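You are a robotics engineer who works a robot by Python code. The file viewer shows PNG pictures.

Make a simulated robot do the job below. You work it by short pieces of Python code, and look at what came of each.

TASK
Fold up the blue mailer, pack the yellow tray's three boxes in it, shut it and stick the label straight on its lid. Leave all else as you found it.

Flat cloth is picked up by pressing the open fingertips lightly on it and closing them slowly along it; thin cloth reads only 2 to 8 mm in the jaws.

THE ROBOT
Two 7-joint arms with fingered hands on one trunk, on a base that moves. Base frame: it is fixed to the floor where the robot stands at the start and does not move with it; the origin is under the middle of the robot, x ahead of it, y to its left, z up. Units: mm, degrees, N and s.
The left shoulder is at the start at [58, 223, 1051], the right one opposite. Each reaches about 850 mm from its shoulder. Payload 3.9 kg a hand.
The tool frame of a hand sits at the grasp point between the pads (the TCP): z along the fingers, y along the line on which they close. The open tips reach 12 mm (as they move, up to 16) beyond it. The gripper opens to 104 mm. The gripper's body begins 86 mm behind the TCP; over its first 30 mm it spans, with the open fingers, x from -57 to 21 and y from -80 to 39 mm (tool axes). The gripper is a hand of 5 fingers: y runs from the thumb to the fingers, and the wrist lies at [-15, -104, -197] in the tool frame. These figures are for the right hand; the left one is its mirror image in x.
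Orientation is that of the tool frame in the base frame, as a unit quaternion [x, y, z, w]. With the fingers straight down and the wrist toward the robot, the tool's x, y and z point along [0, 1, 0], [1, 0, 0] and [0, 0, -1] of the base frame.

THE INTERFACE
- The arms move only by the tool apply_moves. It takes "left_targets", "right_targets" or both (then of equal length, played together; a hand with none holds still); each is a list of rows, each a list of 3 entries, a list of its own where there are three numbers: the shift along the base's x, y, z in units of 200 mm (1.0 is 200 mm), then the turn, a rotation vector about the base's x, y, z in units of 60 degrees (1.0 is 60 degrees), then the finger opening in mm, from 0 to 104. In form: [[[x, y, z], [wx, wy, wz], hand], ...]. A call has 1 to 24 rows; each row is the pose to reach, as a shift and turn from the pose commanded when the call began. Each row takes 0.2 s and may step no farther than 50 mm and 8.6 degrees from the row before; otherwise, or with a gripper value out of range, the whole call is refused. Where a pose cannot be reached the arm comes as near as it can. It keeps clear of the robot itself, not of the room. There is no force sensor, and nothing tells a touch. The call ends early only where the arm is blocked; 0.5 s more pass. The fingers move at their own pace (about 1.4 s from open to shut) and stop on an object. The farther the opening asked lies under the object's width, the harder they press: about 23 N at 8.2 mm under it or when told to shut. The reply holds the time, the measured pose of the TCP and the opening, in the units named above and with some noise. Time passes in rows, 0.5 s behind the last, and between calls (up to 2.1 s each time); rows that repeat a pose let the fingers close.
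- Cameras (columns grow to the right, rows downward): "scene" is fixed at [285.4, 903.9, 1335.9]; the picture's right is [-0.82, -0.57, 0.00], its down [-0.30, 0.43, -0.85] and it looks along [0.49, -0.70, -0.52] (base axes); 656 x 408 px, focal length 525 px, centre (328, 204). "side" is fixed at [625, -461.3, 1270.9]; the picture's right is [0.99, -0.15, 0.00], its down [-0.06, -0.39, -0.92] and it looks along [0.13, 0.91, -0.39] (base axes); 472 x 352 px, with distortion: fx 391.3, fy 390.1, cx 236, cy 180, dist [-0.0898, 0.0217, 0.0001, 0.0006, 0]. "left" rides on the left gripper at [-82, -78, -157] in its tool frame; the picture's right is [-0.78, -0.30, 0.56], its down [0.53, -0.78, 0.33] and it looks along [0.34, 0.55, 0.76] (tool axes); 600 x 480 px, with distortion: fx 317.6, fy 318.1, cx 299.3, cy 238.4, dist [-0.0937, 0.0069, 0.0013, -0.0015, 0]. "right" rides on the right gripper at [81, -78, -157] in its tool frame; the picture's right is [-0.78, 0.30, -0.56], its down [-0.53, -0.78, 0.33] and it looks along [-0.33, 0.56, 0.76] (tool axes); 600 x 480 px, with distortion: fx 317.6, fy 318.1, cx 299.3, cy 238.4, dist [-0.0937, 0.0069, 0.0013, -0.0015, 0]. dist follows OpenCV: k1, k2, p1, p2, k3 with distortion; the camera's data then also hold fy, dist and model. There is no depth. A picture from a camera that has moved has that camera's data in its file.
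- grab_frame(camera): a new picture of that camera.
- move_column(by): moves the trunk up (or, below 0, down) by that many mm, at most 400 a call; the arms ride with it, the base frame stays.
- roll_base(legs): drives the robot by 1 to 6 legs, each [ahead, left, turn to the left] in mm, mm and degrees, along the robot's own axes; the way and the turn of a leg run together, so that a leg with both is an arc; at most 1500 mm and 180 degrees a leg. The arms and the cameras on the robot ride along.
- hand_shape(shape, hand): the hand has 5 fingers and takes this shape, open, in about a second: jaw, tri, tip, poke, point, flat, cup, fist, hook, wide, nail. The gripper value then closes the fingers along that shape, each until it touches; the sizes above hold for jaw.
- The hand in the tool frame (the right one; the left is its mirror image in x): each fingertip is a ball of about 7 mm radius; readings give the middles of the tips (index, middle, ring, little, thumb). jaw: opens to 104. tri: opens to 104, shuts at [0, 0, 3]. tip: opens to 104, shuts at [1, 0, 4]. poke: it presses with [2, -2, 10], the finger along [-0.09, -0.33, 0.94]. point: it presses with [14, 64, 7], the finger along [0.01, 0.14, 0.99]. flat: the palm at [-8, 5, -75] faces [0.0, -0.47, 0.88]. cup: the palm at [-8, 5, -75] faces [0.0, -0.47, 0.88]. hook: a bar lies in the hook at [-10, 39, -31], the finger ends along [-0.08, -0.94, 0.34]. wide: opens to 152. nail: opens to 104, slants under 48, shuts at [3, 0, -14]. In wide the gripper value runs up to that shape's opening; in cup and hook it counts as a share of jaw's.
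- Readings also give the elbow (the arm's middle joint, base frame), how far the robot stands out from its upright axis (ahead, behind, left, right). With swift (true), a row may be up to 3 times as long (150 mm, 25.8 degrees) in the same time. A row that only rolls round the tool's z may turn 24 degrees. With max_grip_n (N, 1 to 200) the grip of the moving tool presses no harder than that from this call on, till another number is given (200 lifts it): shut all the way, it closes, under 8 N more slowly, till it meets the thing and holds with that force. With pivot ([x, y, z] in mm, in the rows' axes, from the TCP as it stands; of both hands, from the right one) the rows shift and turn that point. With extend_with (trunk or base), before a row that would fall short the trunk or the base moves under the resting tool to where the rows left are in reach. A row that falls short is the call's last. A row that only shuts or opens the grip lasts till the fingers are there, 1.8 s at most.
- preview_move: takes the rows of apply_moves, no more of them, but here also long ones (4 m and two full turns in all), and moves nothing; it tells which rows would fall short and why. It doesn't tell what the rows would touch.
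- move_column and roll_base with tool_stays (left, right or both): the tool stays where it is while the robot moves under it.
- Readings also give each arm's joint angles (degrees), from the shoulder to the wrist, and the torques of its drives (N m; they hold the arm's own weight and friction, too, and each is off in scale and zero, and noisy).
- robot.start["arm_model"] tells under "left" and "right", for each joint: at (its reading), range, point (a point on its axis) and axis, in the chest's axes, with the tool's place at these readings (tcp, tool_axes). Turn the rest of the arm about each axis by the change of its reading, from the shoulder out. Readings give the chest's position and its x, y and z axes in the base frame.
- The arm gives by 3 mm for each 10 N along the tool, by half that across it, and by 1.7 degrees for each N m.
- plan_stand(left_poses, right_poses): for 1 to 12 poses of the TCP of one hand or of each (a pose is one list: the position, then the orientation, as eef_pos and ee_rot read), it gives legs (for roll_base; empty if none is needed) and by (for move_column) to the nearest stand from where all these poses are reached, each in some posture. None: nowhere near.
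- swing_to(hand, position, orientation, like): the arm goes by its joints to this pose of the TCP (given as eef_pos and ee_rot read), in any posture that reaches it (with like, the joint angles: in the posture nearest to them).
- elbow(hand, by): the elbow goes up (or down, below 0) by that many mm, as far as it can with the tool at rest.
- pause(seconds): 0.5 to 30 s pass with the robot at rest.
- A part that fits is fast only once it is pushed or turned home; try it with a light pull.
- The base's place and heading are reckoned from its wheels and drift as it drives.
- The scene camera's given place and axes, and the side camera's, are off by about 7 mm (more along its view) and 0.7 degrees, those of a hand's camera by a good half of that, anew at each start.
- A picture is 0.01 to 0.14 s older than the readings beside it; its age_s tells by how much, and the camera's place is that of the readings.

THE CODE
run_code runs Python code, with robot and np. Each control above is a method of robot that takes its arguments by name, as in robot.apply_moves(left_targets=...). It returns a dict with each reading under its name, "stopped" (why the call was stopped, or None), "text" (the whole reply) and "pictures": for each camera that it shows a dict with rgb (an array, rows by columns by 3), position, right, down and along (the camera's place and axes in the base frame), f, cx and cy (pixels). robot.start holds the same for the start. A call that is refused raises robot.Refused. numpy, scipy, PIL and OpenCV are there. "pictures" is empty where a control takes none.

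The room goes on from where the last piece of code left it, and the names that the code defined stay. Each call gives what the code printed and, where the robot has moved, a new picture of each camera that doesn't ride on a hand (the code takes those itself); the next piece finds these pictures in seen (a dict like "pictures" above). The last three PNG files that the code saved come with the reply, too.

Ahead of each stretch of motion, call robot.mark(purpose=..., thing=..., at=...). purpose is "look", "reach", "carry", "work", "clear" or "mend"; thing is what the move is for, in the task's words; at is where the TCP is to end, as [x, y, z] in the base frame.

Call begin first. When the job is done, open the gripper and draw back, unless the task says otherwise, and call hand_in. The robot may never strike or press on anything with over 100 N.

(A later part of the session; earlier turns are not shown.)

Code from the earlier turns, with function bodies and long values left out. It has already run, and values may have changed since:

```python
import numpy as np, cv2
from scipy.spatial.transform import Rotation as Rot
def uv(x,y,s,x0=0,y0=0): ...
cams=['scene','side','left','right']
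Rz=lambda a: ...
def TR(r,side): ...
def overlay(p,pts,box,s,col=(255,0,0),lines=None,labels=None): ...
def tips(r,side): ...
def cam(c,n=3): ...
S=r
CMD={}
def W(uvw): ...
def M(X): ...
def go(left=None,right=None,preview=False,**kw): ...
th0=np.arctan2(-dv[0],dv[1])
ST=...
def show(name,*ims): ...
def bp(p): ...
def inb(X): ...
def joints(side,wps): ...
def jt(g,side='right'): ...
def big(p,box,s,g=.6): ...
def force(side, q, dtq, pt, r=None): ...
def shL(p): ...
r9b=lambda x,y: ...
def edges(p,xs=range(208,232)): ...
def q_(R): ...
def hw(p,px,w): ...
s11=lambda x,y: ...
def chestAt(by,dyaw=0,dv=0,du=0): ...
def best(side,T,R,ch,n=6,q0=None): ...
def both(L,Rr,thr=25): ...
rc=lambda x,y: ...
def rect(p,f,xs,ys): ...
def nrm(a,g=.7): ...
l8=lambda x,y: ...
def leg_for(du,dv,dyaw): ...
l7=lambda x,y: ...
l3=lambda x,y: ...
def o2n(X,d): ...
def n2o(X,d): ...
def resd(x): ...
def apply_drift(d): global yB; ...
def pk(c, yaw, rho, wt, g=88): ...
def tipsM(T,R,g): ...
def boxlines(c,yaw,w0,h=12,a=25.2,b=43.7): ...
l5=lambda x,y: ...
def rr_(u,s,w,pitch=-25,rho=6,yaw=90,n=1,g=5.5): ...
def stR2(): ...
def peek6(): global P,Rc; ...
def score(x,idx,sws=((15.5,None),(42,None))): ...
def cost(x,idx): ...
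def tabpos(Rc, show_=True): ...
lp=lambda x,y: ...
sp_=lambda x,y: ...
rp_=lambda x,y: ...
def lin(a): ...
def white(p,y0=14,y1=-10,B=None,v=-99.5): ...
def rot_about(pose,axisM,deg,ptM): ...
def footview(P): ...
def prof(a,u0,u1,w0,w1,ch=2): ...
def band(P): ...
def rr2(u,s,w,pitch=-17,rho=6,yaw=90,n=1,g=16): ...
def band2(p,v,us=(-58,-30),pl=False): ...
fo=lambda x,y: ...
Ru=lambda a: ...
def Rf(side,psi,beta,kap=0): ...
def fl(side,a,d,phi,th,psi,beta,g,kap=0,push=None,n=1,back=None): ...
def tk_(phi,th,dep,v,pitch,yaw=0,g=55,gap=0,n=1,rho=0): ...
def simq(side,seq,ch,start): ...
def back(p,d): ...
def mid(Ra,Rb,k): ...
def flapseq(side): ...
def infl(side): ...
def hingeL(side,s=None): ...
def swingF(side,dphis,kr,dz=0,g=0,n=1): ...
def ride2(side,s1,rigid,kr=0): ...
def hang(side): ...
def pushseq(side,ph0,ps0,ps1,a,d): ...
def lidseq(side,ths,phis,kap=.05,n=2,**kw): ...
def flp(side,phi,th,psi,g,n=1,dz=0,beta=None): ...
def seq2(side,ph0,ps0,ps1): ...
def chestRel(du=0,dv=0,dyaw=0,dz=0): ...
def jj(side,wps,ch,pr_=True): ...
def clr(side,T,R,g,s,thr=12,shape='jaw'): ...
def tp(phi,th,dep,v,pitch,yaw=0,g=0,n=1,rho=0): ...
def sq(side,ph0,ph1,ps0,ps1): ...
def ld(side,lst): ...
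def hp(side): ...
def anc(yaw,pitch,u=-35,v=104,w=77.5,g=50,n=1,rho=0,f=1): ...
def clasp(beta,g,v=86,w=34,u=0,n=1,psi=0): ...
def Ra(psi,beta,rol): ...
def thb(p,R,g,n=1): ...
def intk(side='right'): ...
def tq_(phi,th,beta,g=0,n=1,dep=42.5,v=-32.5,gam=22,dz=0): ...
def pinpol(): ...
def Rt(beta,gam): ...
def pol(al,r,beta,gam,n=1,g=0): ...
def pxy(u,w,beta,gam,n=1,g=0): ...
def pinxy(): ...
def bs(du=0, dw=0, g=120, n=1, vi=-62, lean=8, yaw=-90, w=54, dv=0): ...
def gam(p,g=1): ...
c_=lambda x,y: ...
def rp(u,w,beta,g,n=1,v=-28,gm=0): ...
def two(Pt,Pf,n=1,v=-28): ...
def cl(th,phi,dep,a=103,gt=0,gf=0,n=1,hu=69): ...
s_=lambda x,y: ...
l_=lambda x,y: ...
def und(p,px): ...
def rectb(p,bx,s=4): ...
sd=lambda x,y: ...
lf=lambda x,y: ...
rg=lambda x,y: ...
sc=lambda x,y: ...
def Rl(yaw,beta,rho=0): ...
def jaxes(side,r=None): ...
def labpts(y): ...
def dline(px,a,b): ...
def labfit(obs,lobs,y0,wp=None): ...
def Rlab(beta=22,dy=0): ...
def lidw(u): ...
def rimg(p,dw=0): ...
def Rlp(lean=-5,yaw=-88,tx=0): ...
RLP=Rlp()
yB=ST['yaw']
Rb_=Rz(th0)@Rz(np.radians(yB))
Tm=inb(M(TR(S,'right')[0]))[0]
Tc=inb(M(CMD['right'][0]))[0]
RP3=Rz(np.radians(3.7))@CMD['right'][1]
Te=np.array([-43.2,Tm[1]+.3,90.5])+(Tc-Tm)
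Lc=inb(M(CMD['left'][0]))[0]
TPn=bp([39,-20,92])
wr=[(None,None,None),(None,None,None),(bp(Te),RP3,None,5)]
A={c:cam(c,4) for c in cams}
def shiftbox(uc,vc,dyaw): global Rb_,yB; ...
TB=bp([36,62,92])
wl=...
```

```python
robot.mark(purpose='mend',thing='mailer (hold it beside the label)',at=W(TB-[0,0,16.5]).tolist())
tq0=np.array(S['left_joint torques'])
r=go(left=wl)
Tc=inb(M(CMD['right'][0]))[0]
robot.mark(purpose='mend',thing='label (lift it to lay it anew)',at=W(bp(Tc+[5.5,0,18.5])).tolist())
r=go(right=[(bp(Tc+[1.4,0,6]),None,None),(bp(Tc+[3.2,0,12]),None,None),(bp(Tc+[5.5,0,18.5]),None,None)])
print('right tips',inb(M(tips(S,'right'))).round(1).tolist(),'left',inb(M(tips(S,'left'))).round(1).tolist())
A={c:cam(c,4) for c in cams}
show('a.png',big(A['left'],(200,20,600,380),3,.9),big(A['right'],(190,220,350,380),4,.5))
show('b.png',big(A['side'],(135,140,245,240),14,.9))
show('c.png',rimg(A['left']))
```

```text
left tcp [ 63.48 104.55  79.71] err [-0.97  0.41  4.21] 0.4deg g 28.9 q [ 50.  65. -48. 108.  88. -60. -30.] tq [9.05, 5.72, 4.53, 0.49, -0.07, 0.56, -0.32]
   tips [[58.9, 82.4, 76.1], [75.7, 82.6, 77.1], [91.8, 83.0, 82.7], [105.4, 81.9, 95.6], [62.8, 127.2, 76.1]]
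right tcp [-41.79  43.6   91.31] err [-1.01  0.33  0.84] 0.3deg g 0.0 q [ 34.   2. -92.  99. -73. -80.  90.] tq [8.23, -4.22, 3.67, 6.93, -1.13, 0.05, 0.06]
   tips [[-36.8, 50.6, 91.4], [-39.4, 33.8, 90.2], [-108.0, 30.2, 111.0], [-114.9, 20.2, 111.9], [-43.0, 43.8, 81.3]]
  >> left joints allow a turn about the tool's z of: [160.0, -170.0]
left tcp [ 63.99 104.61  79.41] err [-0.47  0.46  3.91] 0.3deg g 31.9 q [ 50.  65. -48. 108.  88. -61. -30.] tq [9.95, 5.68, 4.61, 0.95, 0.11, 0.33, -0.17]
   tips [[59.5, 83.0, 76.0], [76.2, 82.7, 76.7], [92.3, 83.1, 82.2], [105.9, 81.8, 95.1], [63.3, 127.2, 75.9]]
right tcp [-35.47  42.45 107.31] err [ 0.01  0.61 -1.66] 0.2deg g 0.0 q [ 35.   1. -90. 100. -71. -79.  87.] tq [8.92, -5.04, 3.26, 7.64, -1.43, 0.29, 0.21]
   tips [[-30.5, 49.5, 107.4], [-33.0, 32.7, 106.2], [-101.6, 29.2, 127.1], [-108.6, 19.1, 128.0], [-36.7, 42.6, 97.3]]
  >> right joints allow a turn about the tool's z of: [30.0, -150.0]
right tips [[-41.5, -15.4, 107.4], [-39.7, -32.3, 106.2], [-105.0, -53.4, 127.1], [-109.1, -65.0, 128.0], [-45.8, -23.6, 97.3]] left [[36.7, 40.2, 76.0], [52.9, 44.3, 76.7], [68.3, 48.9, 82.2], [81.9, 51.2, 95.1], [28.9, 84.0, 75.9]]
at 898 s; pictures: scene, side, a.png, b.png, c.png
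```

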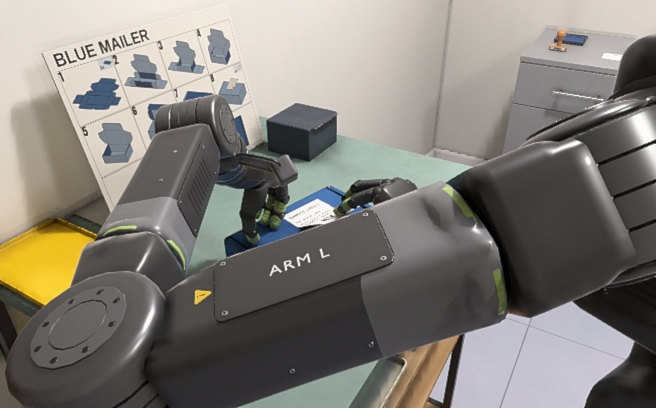

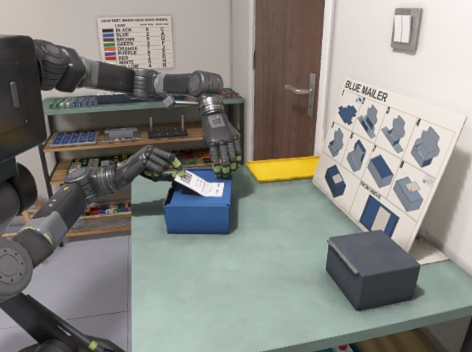

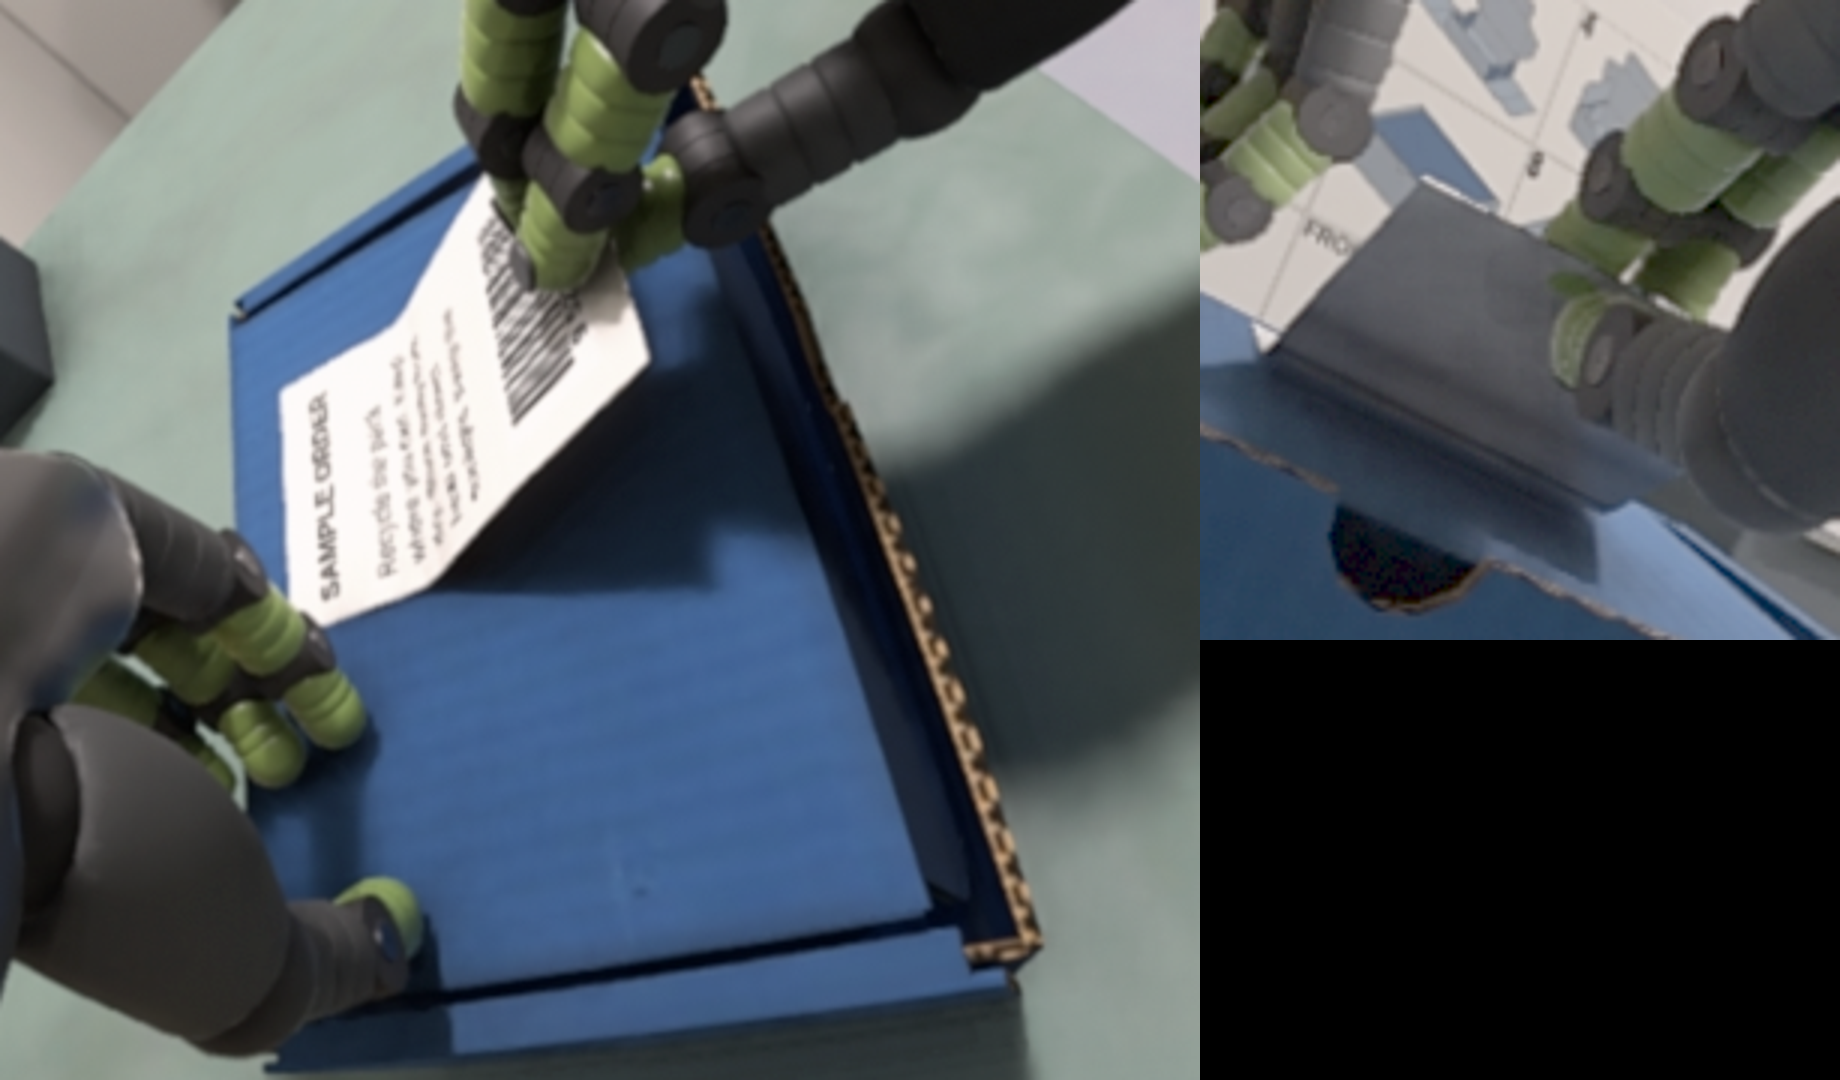

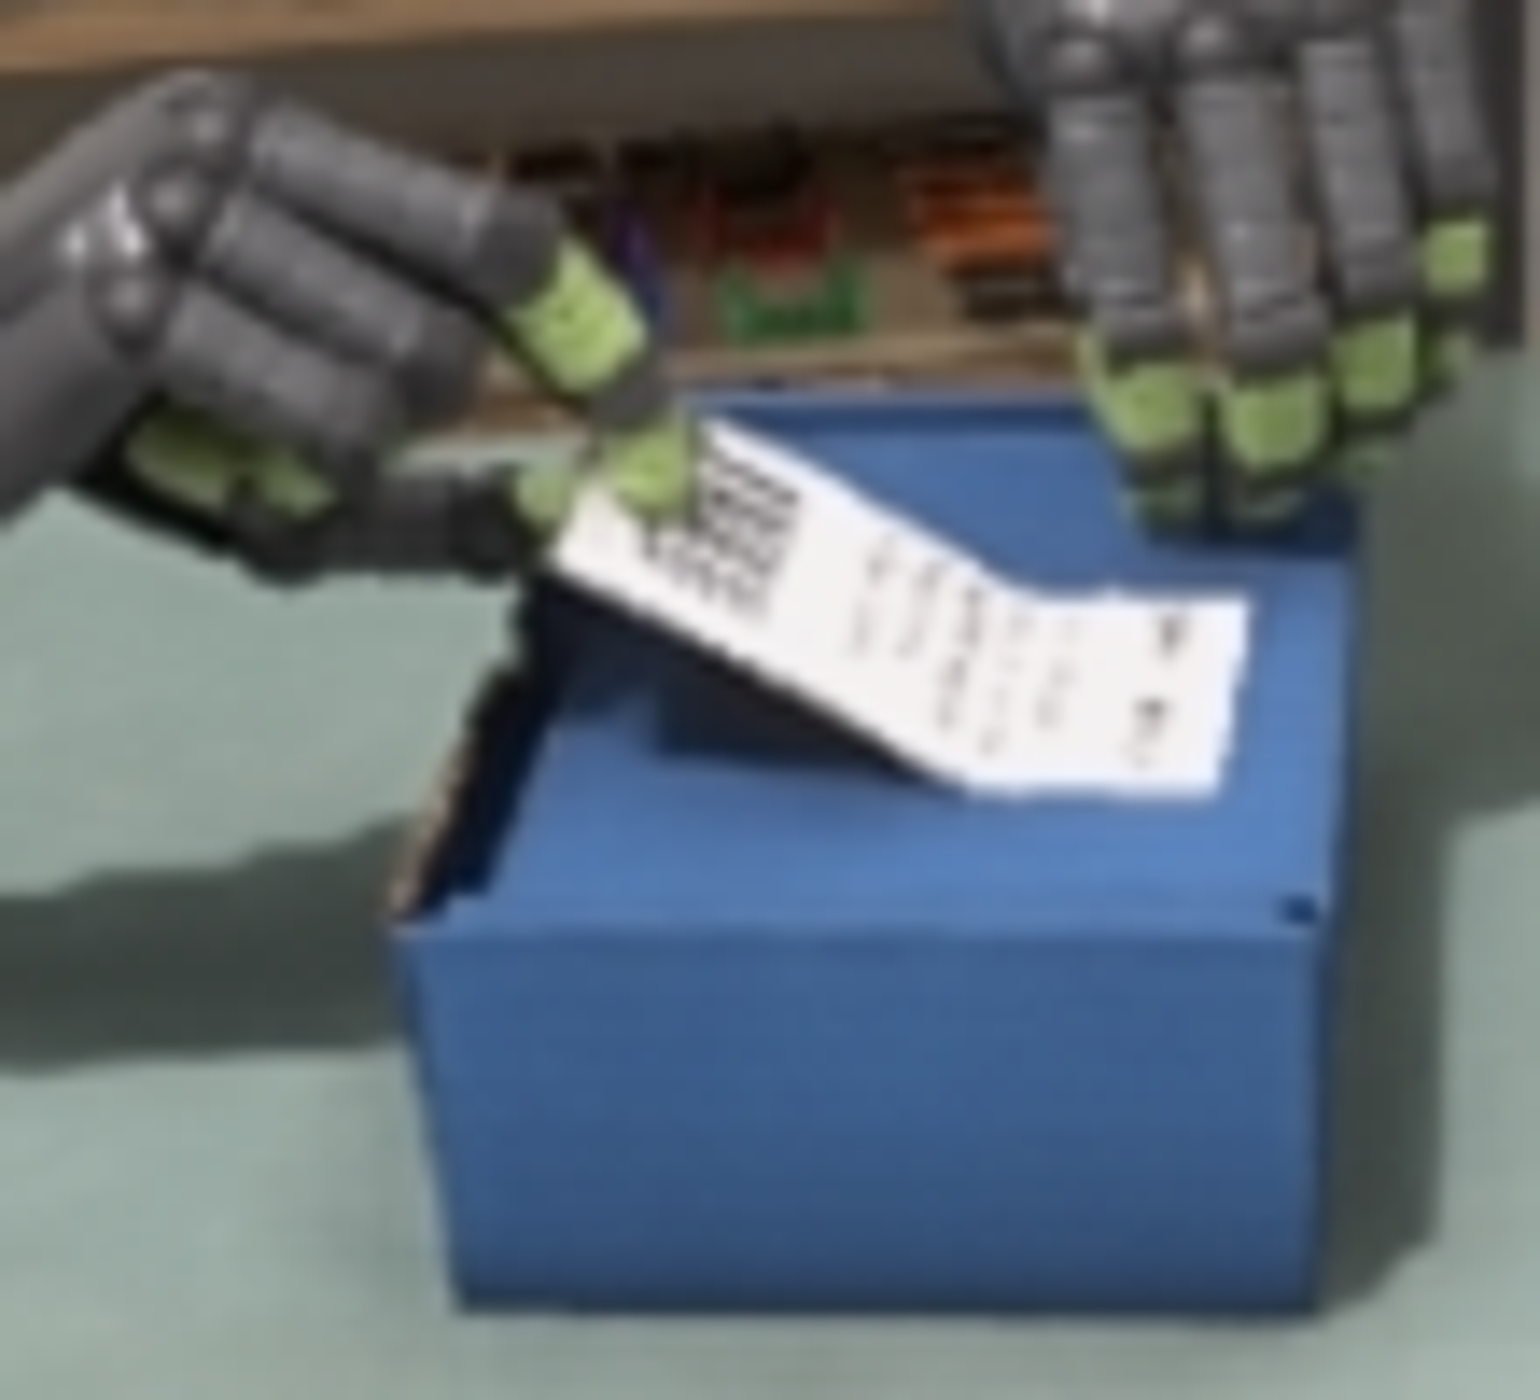

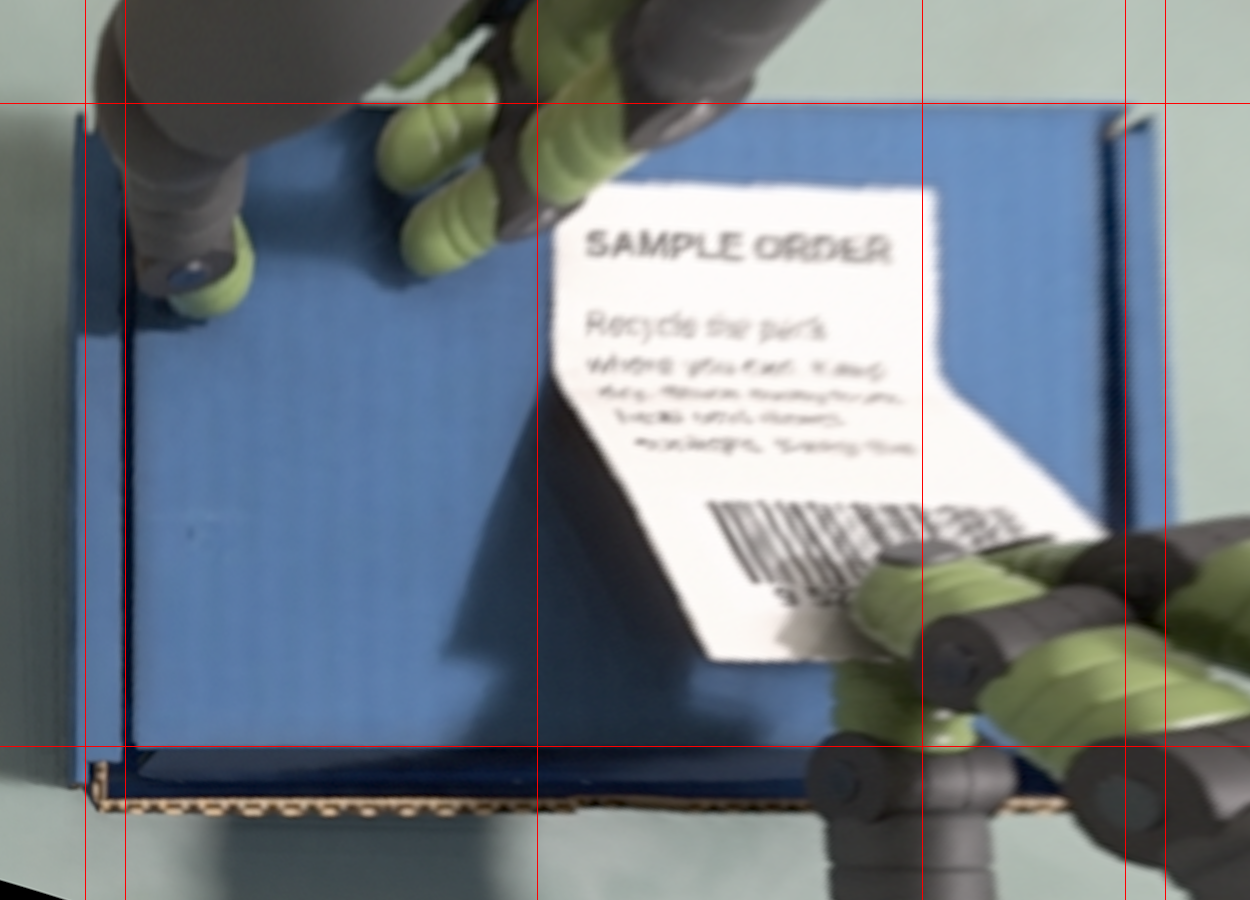

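```python
Tc=inb(M(CMD['right'][0]))[0]; Lc=M(CMD['left'][0])
tqr=np.array(S['right_joint torques'])
robot.mark(purpose='mend',thing='label (peel it off to lay it anew)',at=W(bp(Tc+[1.5,0,9])).tolist())
r=go(left=[(Lc-[0,0,2.5],None,None)]*1+[(Lc-[0,0,2.5],None,None)]*3,right=[(None,None,None),(bp(Tc+[.5,0,3]),None,None),(bp(Tc+[1,0,6]),None,None),(bp(Tc+[1.5,0,9]),None,None)],max_grip_n=12)
print(force('right',S['right_joint angles'],np.array(S['right_joint torques'])-tqr,[0,0,0]))
print('right tips',inb(M(tips(S,'right'))).round(1).tolist(),'left',inb(M(tips(S,'left'))).round(1).tolist())
A={c:cam(c,4) for c in cams}
show('a.png',big(A['left'],(200,20,600,380),3,.9),big(A['right'],(190,220,350,380),4,.5))
show('b.png',big(A['side'],(135,140,245,240),14,.9))
show('c.png',rimg(A['left']))
```

```text
left tcp [ 63.56 104.35  79.51] err [-0.89  0.2   6.51] 0.4deg g 30.3 q [ 50.  65. -48. 108.  88. -61. -30.] tq [7.43, 6.54, 3.49, 0.23, 0.06, 0.27, -0.32]
   tips [[58.6, 82.2, 76.1], [75.7, 82.4, 76.8], [91.8, 82.8, 82.4], [105.4, 81.5, 95.3], [63.0, 127.0, 76.0]]
right tcp [-34.75  40.29 117.01] err [-0.72 -1.17 -0.96] 0.3deg g 0.0 q [ 36.   1. -90. 102. -70. -80.  86.] tq [9.39, -4.06, 3.7, 5.76, -1.09, 0.23, 0.13]
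   tips [[-31.1, 48.5, 114.4], [-32.3, 30.5, 115.9], [-100.9, 26.9, 136.7], [-107.8, 16.9, 137.6], [-35.6, 40.9, 104.9]]
  >> left joints allow a turn about the tool's z of: [160.0, -170.0]
  >> right joints allow a turn about the tool's z of: [30.0, -150.0]
(array([-4.9,  0.7,  1.9]), array([ 0.2, -0. , -0.4, -0.4, -0.2, -0. , -0. ]))
right tips [[-41.9, -16.5, 114.4], [-38.4, -34.2, 115.9], [-103.7, -55.4, 136.7], [-107.8, -66.9, 137.6], [-44.3, -25.0, 104.9]] left [[36.1, 39.3, 76.1], [52.5, 43.9, 76.8], [68.0, 48.4, 82.4], [81.5, 50.7, 95.3], [28.7, 83.7, 76.0]]
at 900 s; pictures: scene, side, a.png, b.png, c.png
```

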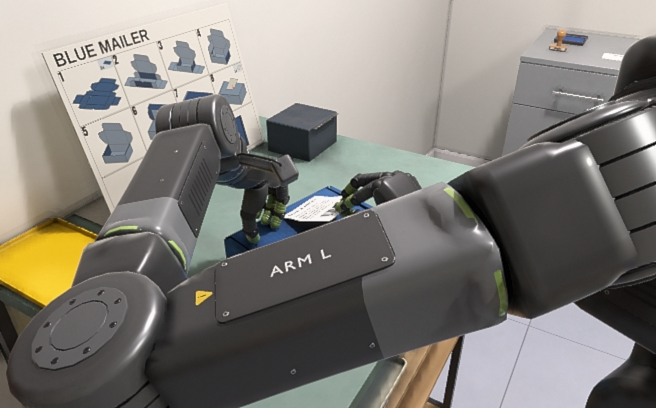

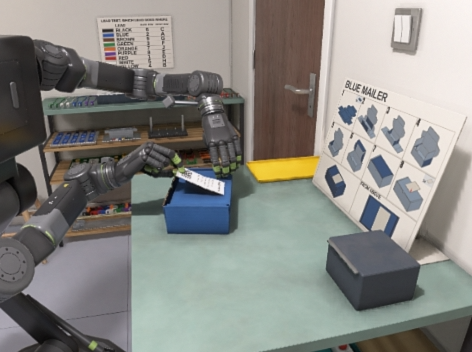

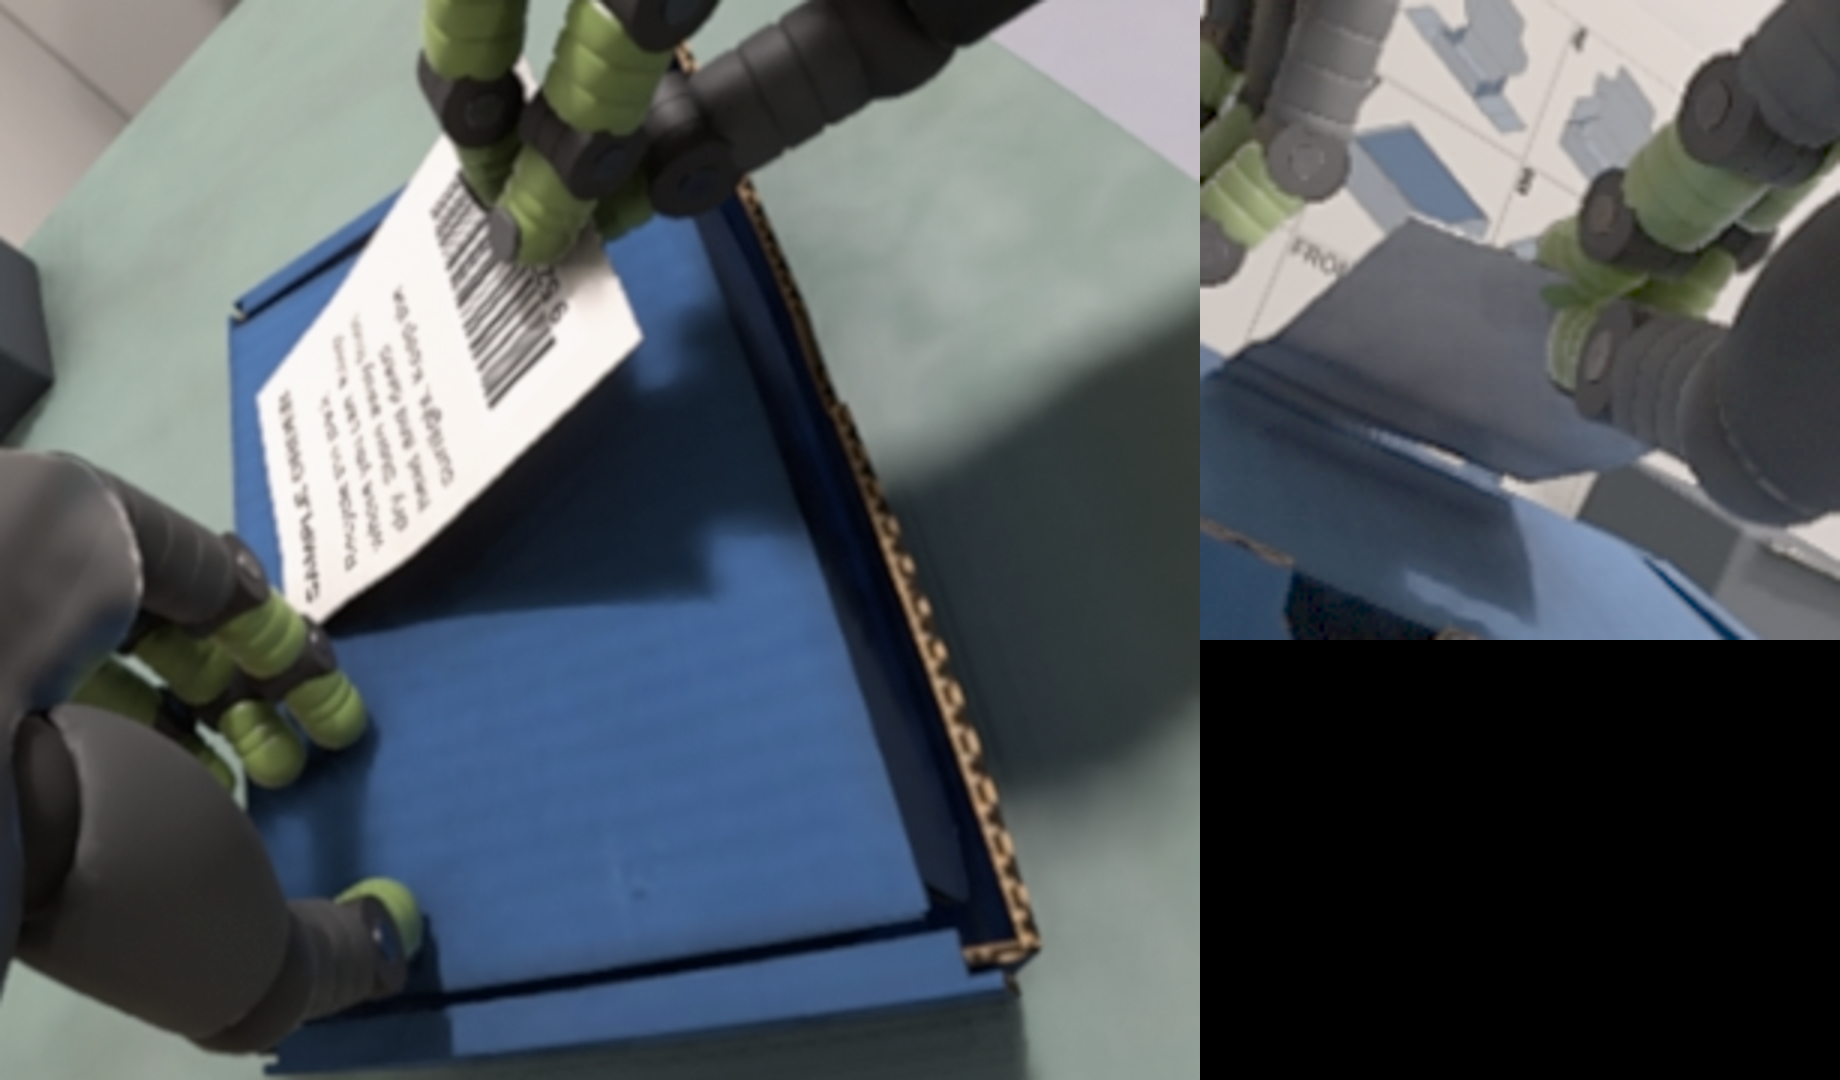

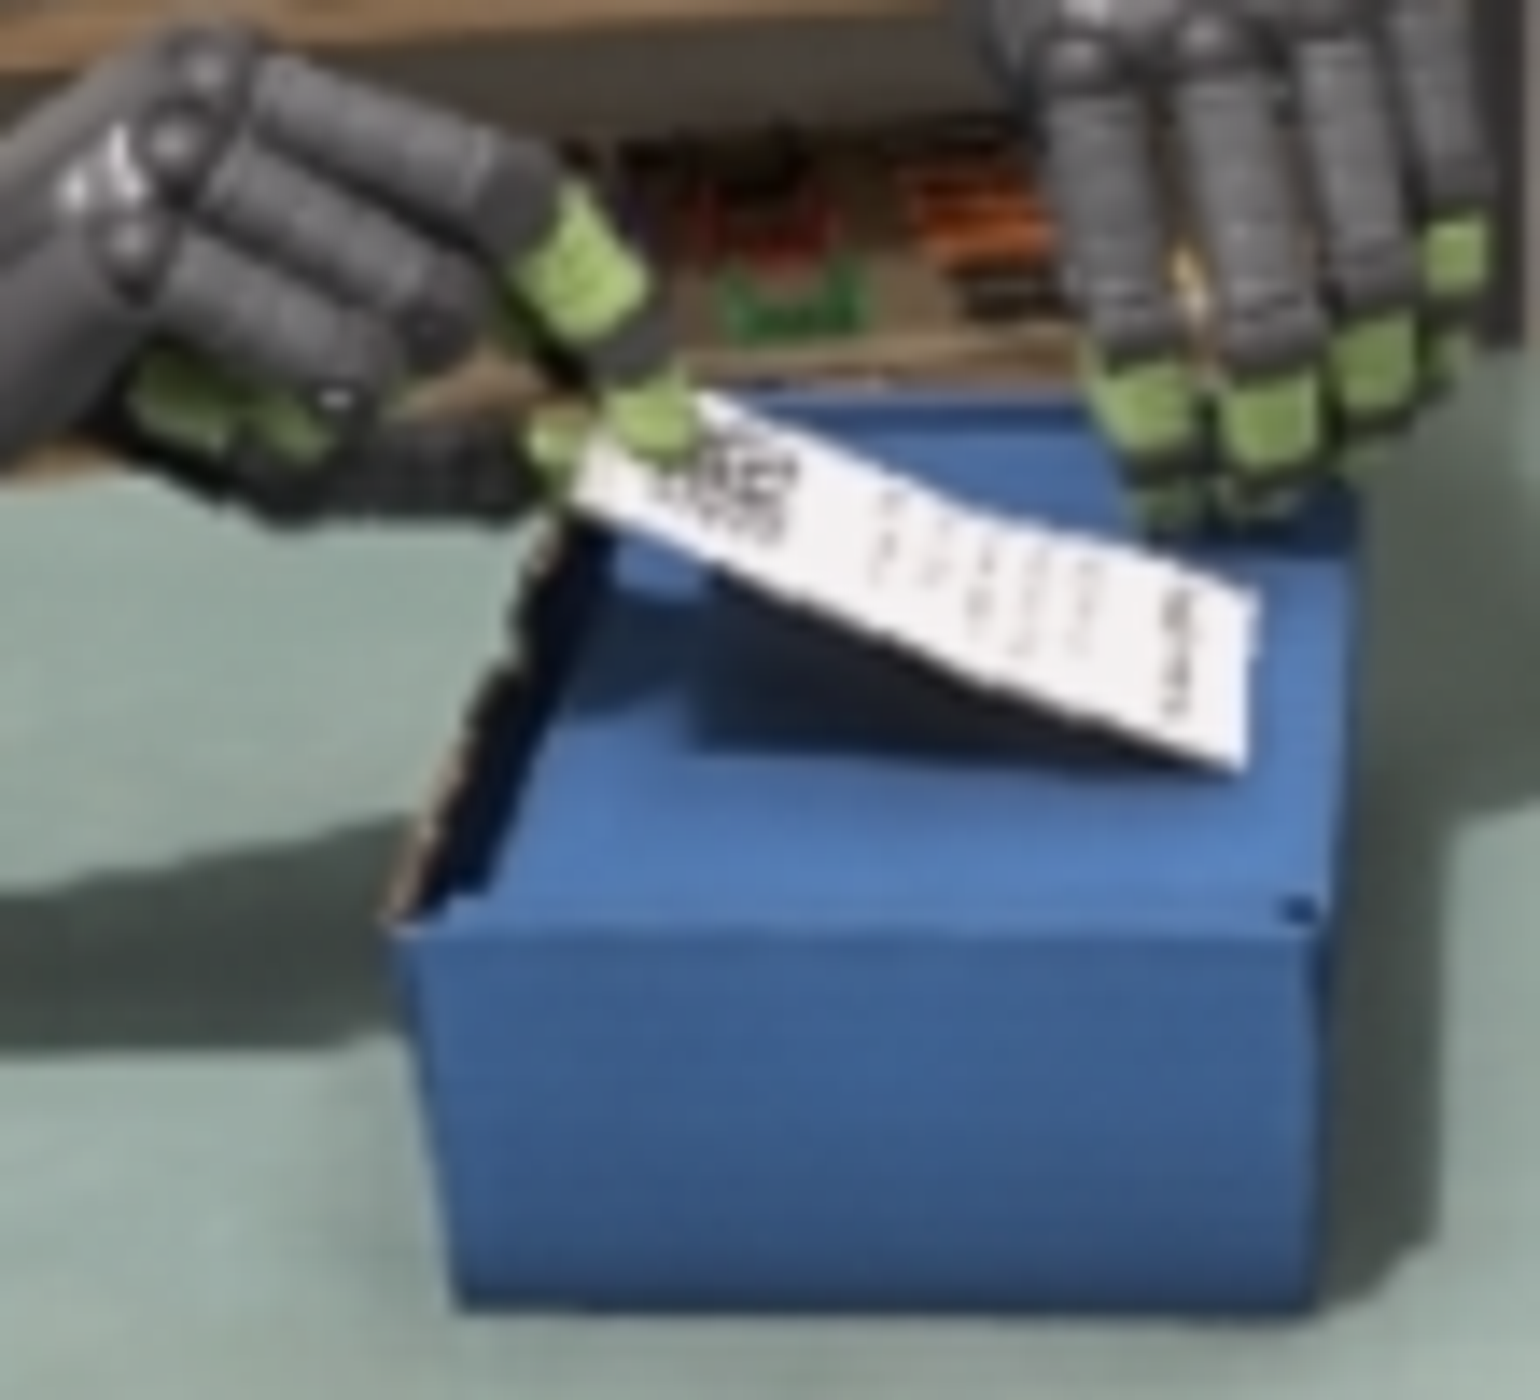

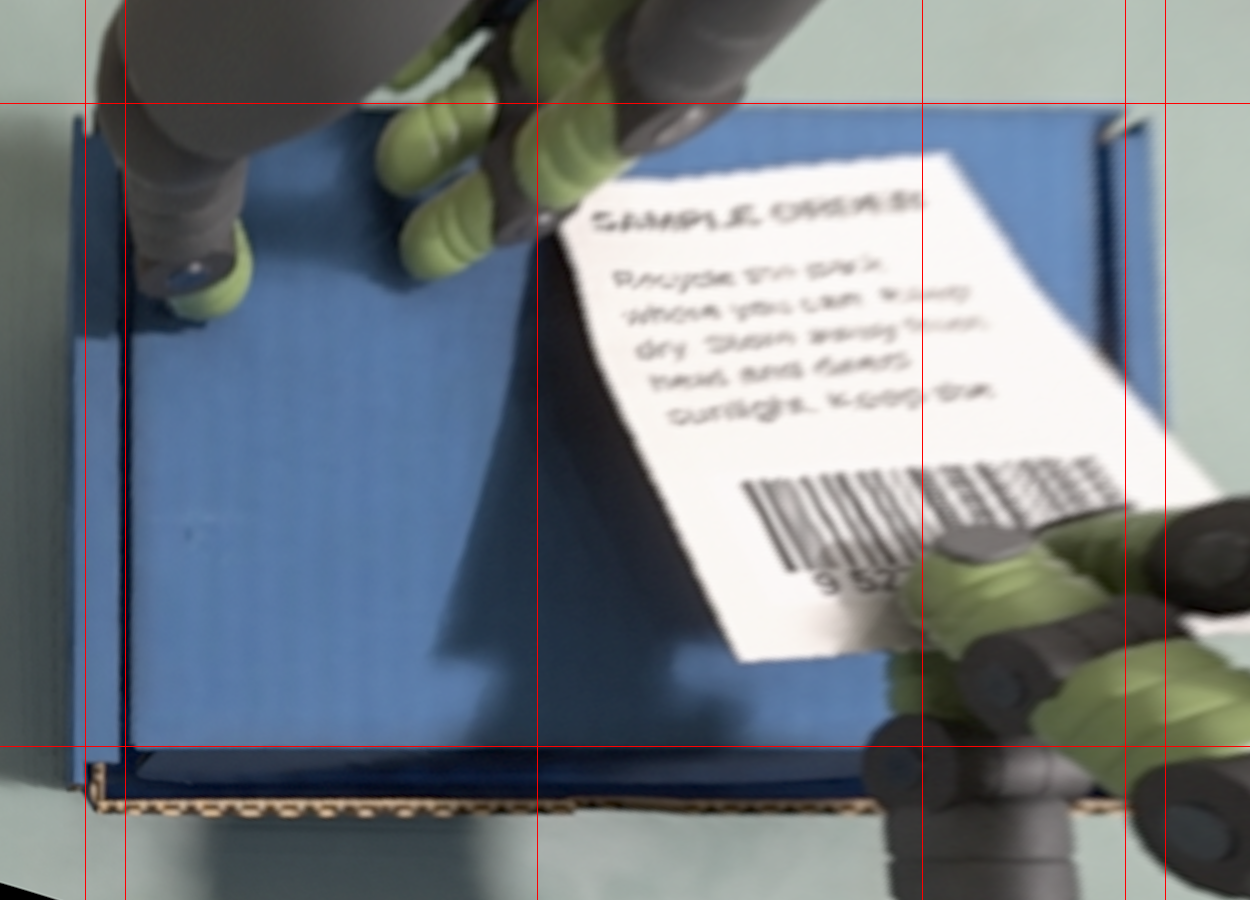

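```python
R_,L_,Sd_,Sc_=A['right'],A['left'],A['side'],A['scene']
ob=[(L_,uv(643,340,3,200,20),'NL',1),(L_,uv(257,400,3,200,20),'FR',1),
(Sd_,uv(570,500,14,135,140),'NR',1),(Sd_,uv(1243,772,14,135,140),'FR',1),(Sd_,uv(1258,592,14,135,140),'FL',1),
(R_,uv(210,218,4,190,220),'NL',1),(R_,uv(325,482,4,190,220),'FR',1)]
lo=[(L_,uv(322,620,3,200,20),'H2L','FL'),(L_,uv(284,585,3,200,20),'FL','FR'),(L_,uv(443,138,3,200,20),'NR','H1R'),(L_,uv(350,268,3,200,20),'H1R','H2R'),(L_,uv(600,235,3,200,20),'NL','NR'),(L_,uv(470,497,3,200,20),'H1L','H2L'),(L_,uv(570,402,3,200,20),'NL','H1L'),(R_,uv(320,263,4,190,220),'NL','NR')]
YL=labfit(ob,lo,[-42,42,115,yB+4,-4,28,28,18]); PL=labpts(YL); print({k:inb(v)[0].round(1).tolist() for k,v in PL.items()})
print(inb(M(TR(S,'right')[0])),inb(M(CMD['right'][0])))
Ls=[[W(PL[k]) for k in('NL','H1L','H2L','FL','FR','H2R','H1R','NR','NL')]]
show('a.png',overlay(L_,None,(260,30,440,250),5,lines=Ls),overlay(R_,None,(170,240,350,370),5,lines=Ls))
show('b.png',overlay(Sd_,None,(160,155,240,205),14,lines=Ls),overlay(Sc_,None,(270,180,360,235),9,lines=Ls))
```

```text
[-40.2  43.9 113.6 -14.8  -4.6  25.4  21.   22.1] [-0.4 -1.8 -0.6 -1.4  0.8  0.2  1.2 -0.8  0.4  0.5 -1.6 -0.7 -0.5  1.2 -0.9 -0.3 -0.2  0.3  0.4  0.2 -0.3  0.7  0.   0.  -0.  -0.  -0.  -0.  -0.   0. ]
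{'N': [-49.4, -23.3, 113.6], 'NL': [-50.9, 15.1, 110.8], 'NR': [-48.0, -61.6, 116.4], 'H1': [-15.0, -23.1, 97.2], 'H1L': [-16.4, 15.2, 94.4], 'H1R': [-13.5, -61.5, 100.0], 'H2': [20.6, -22.8, 83.5], 'H2L': [19.2, 15.6, 80.7], 'H2R': [22.1, -61.2, 86.3], 'F': [55.9, -22.5, 69.2], 'FL': [54.5, 15.9, 66.4], 'FR': [57.4, -60.9, 72.0]}
[[-43.28 -25.38 117.01]] [[-42.88 -24.06 117.97]]
at 900 s; pictures: a.png, b.png
```

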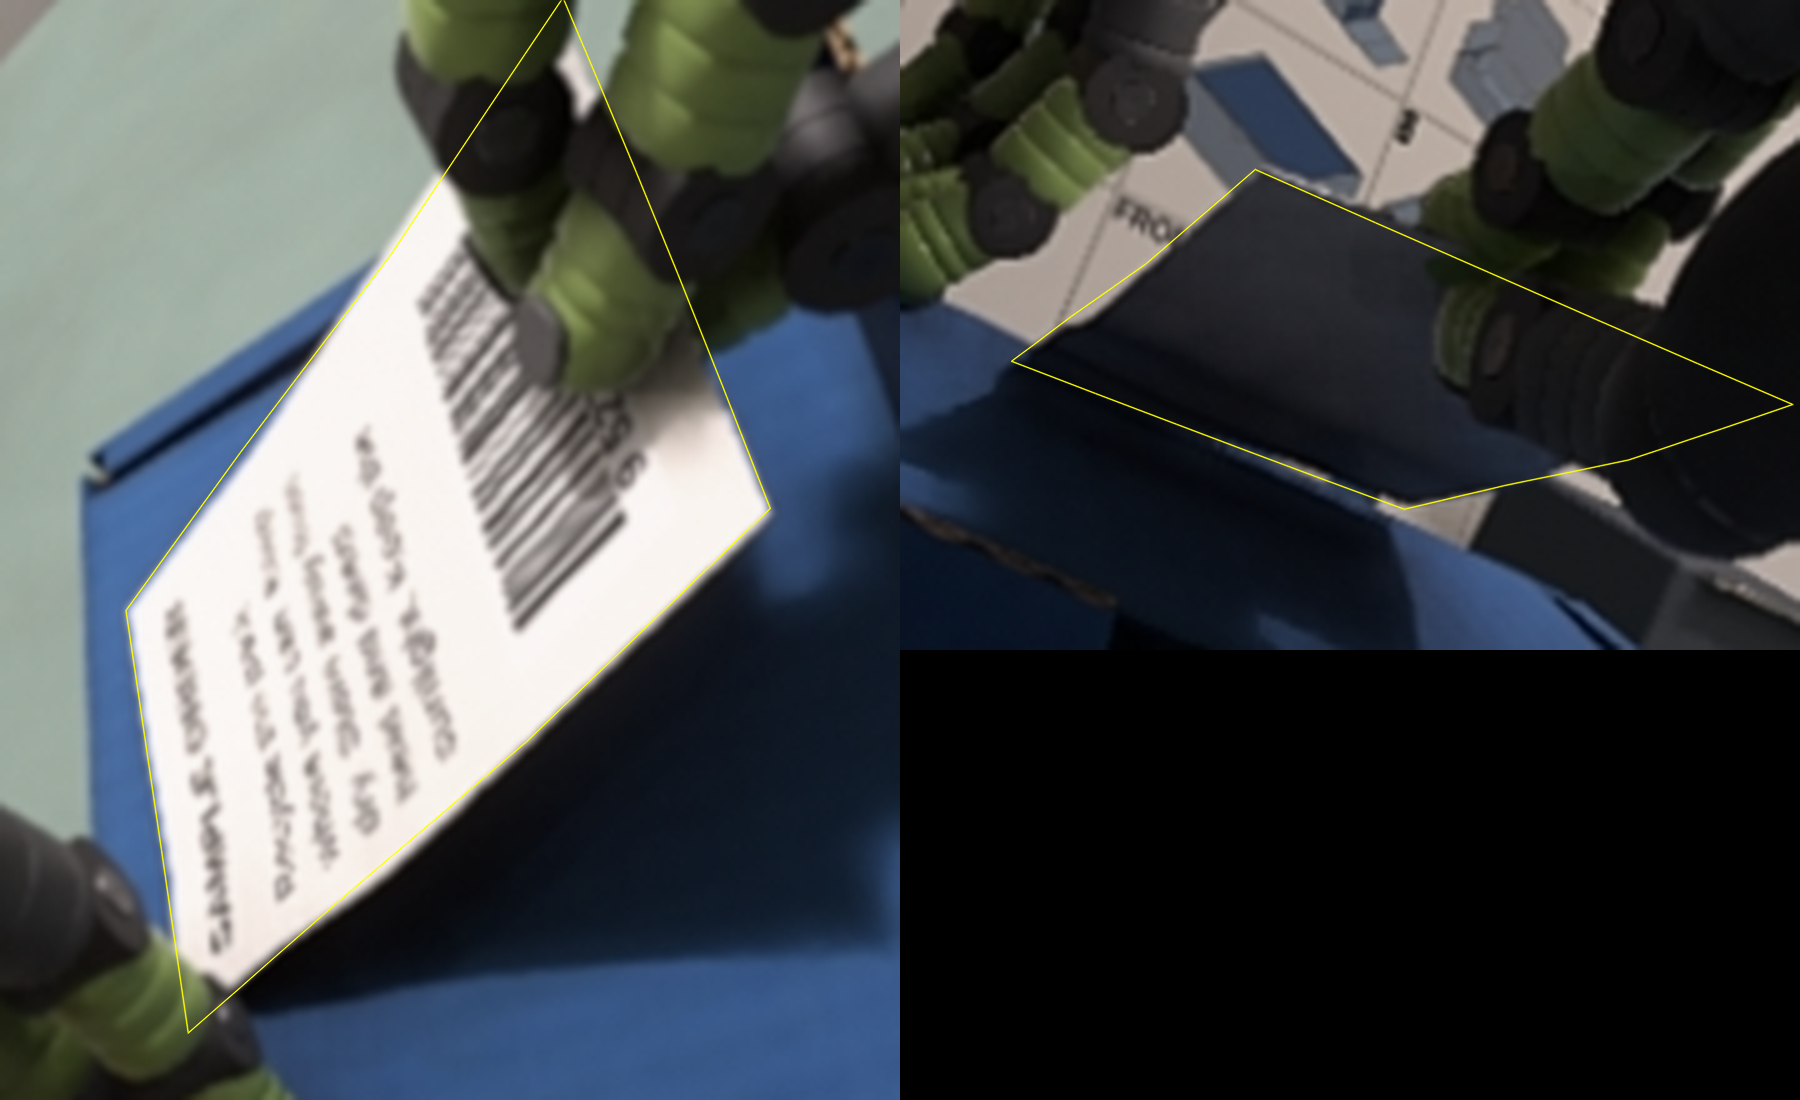

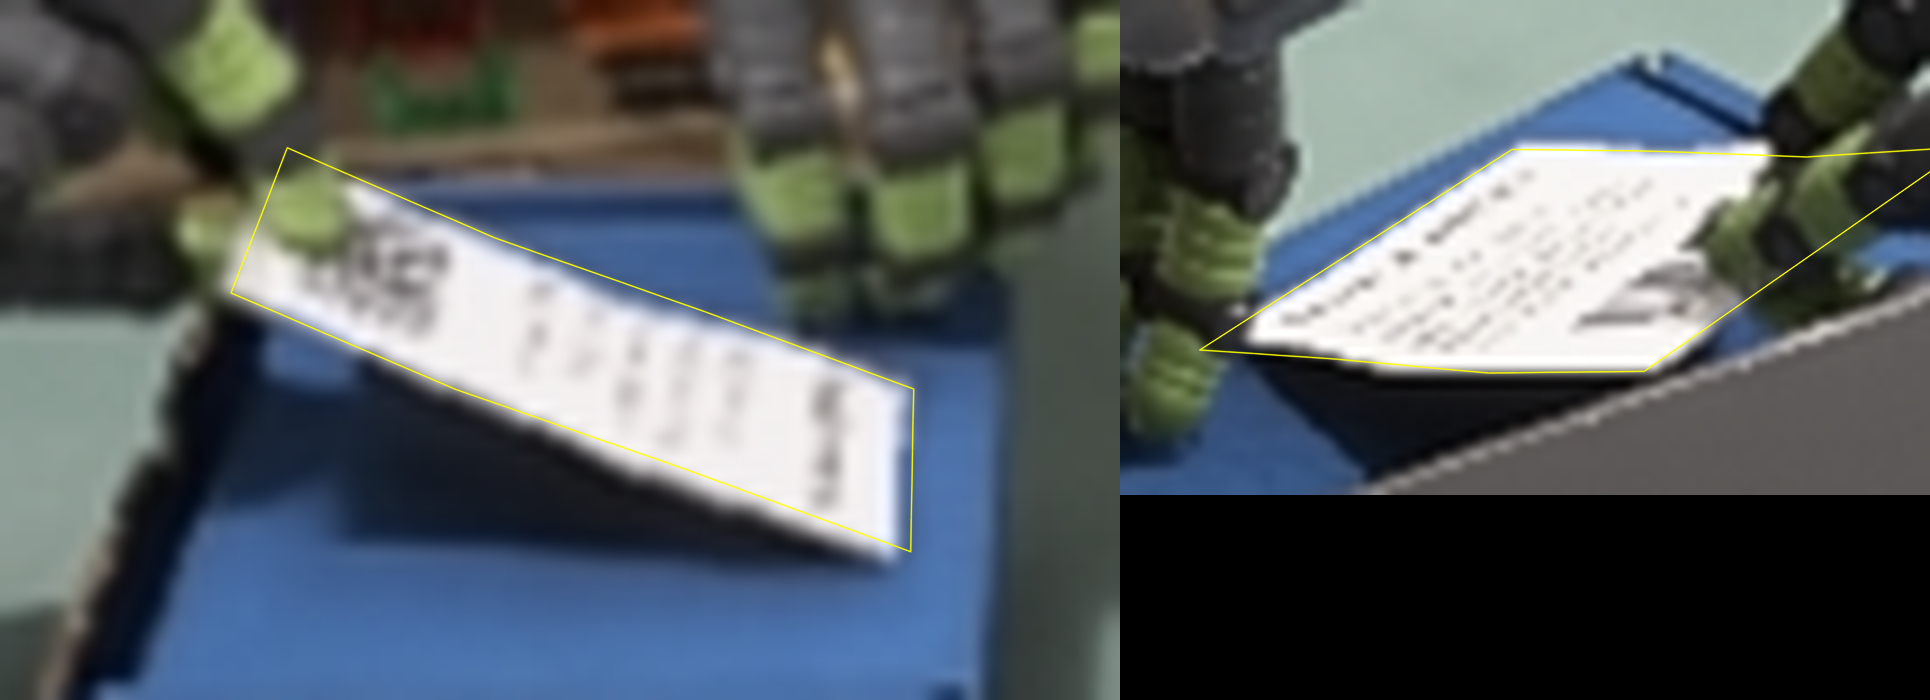

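```python
Fp=np.array([55.6,-22.8,69.2]); Tc=inb(M(CMD['right'][0]))[0]
dRb=Rot.from_euler('ZX',[-2.2,4.2],degrees=True).as_matrix()
Tn_=np.array([61.3,-20.3,69.2+1.0])+dRb@(Tc-Fp); RP4=Rb_@dRb@Rb_.T@CMD['right'][1]; print(Tc,Tn_)
robot.mark(purpose='mend',thing='label (square it over its spot)',at=W(bp(Tn_)).tolist())
r=go(right=[(bp(Tn_),RP4,None,3)])
print('right tips',inb(M(tips(S,'right'))).round(1).tolist(),inb(M(TR(S,'right')[0])))
A={c:cam(c,4) for c in cams}
show('a.png',big(A['left'],(260,20,460,250),5,.9),big(A['right'],(170,240,350,370),5,.5))
show('b.png',big(A['side'],(160,155,240,205),14,.9),big(A['scene'],(270,180,360,235),9,.9))
show('c.png',rimg(A['left']))
```

```text
[-42.88 -24.06 117.97] [-37.29 -21.35 118.75]
left tcp [ 63.66 104.34  79.41] err [-0.79  0.19  6.41] 0.4deg g 31.0 q [ 50.  65. -48. 108.  88. -61. -30.] tq [7.87, 6.24, 3.5, 0.5, -0.04, 0.19, -0.3]
   tips [[58.7, 82.2, 76.0], [75.8, 82.4, 76.7], [91.9, 82.7, 82.3], [105.5, 81.5, 95.2], [63.1, 127.0, 75.9]]
right tcp [-26.79  40.61 117.41] err [ 1.13 -2.02 -1.34] 0.3deg g 0.0 q [ 35.  -1. -89.  99. -71. -81.  89.] tq [8.8, -5.12, 2.87, 6.27, -1.1, 0.14, 0.11]
   tips [[-22.8, 48.9, 115.4], [-24.7, 30.8, 115.7], [-93.9, 28.8, 134.9], [-101.2, 19.0, 135.0], [-27.4, 42.0, 105.4]]
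  >> right joints allow a turn about the tool's z of: [20.0, -160.0]
right tips [[-33.9, -14.0, 115.4], [-31.2, -31.9, 115.7], [-97.4, -51.8, 134.9], [-101.9, -63.2, 135.0], [-36.6, -21.8, 105.4]] [[-35.67 -23.   117.41]]
at 901 s; pictures: scene, side, a.png, b.png, c.png
```

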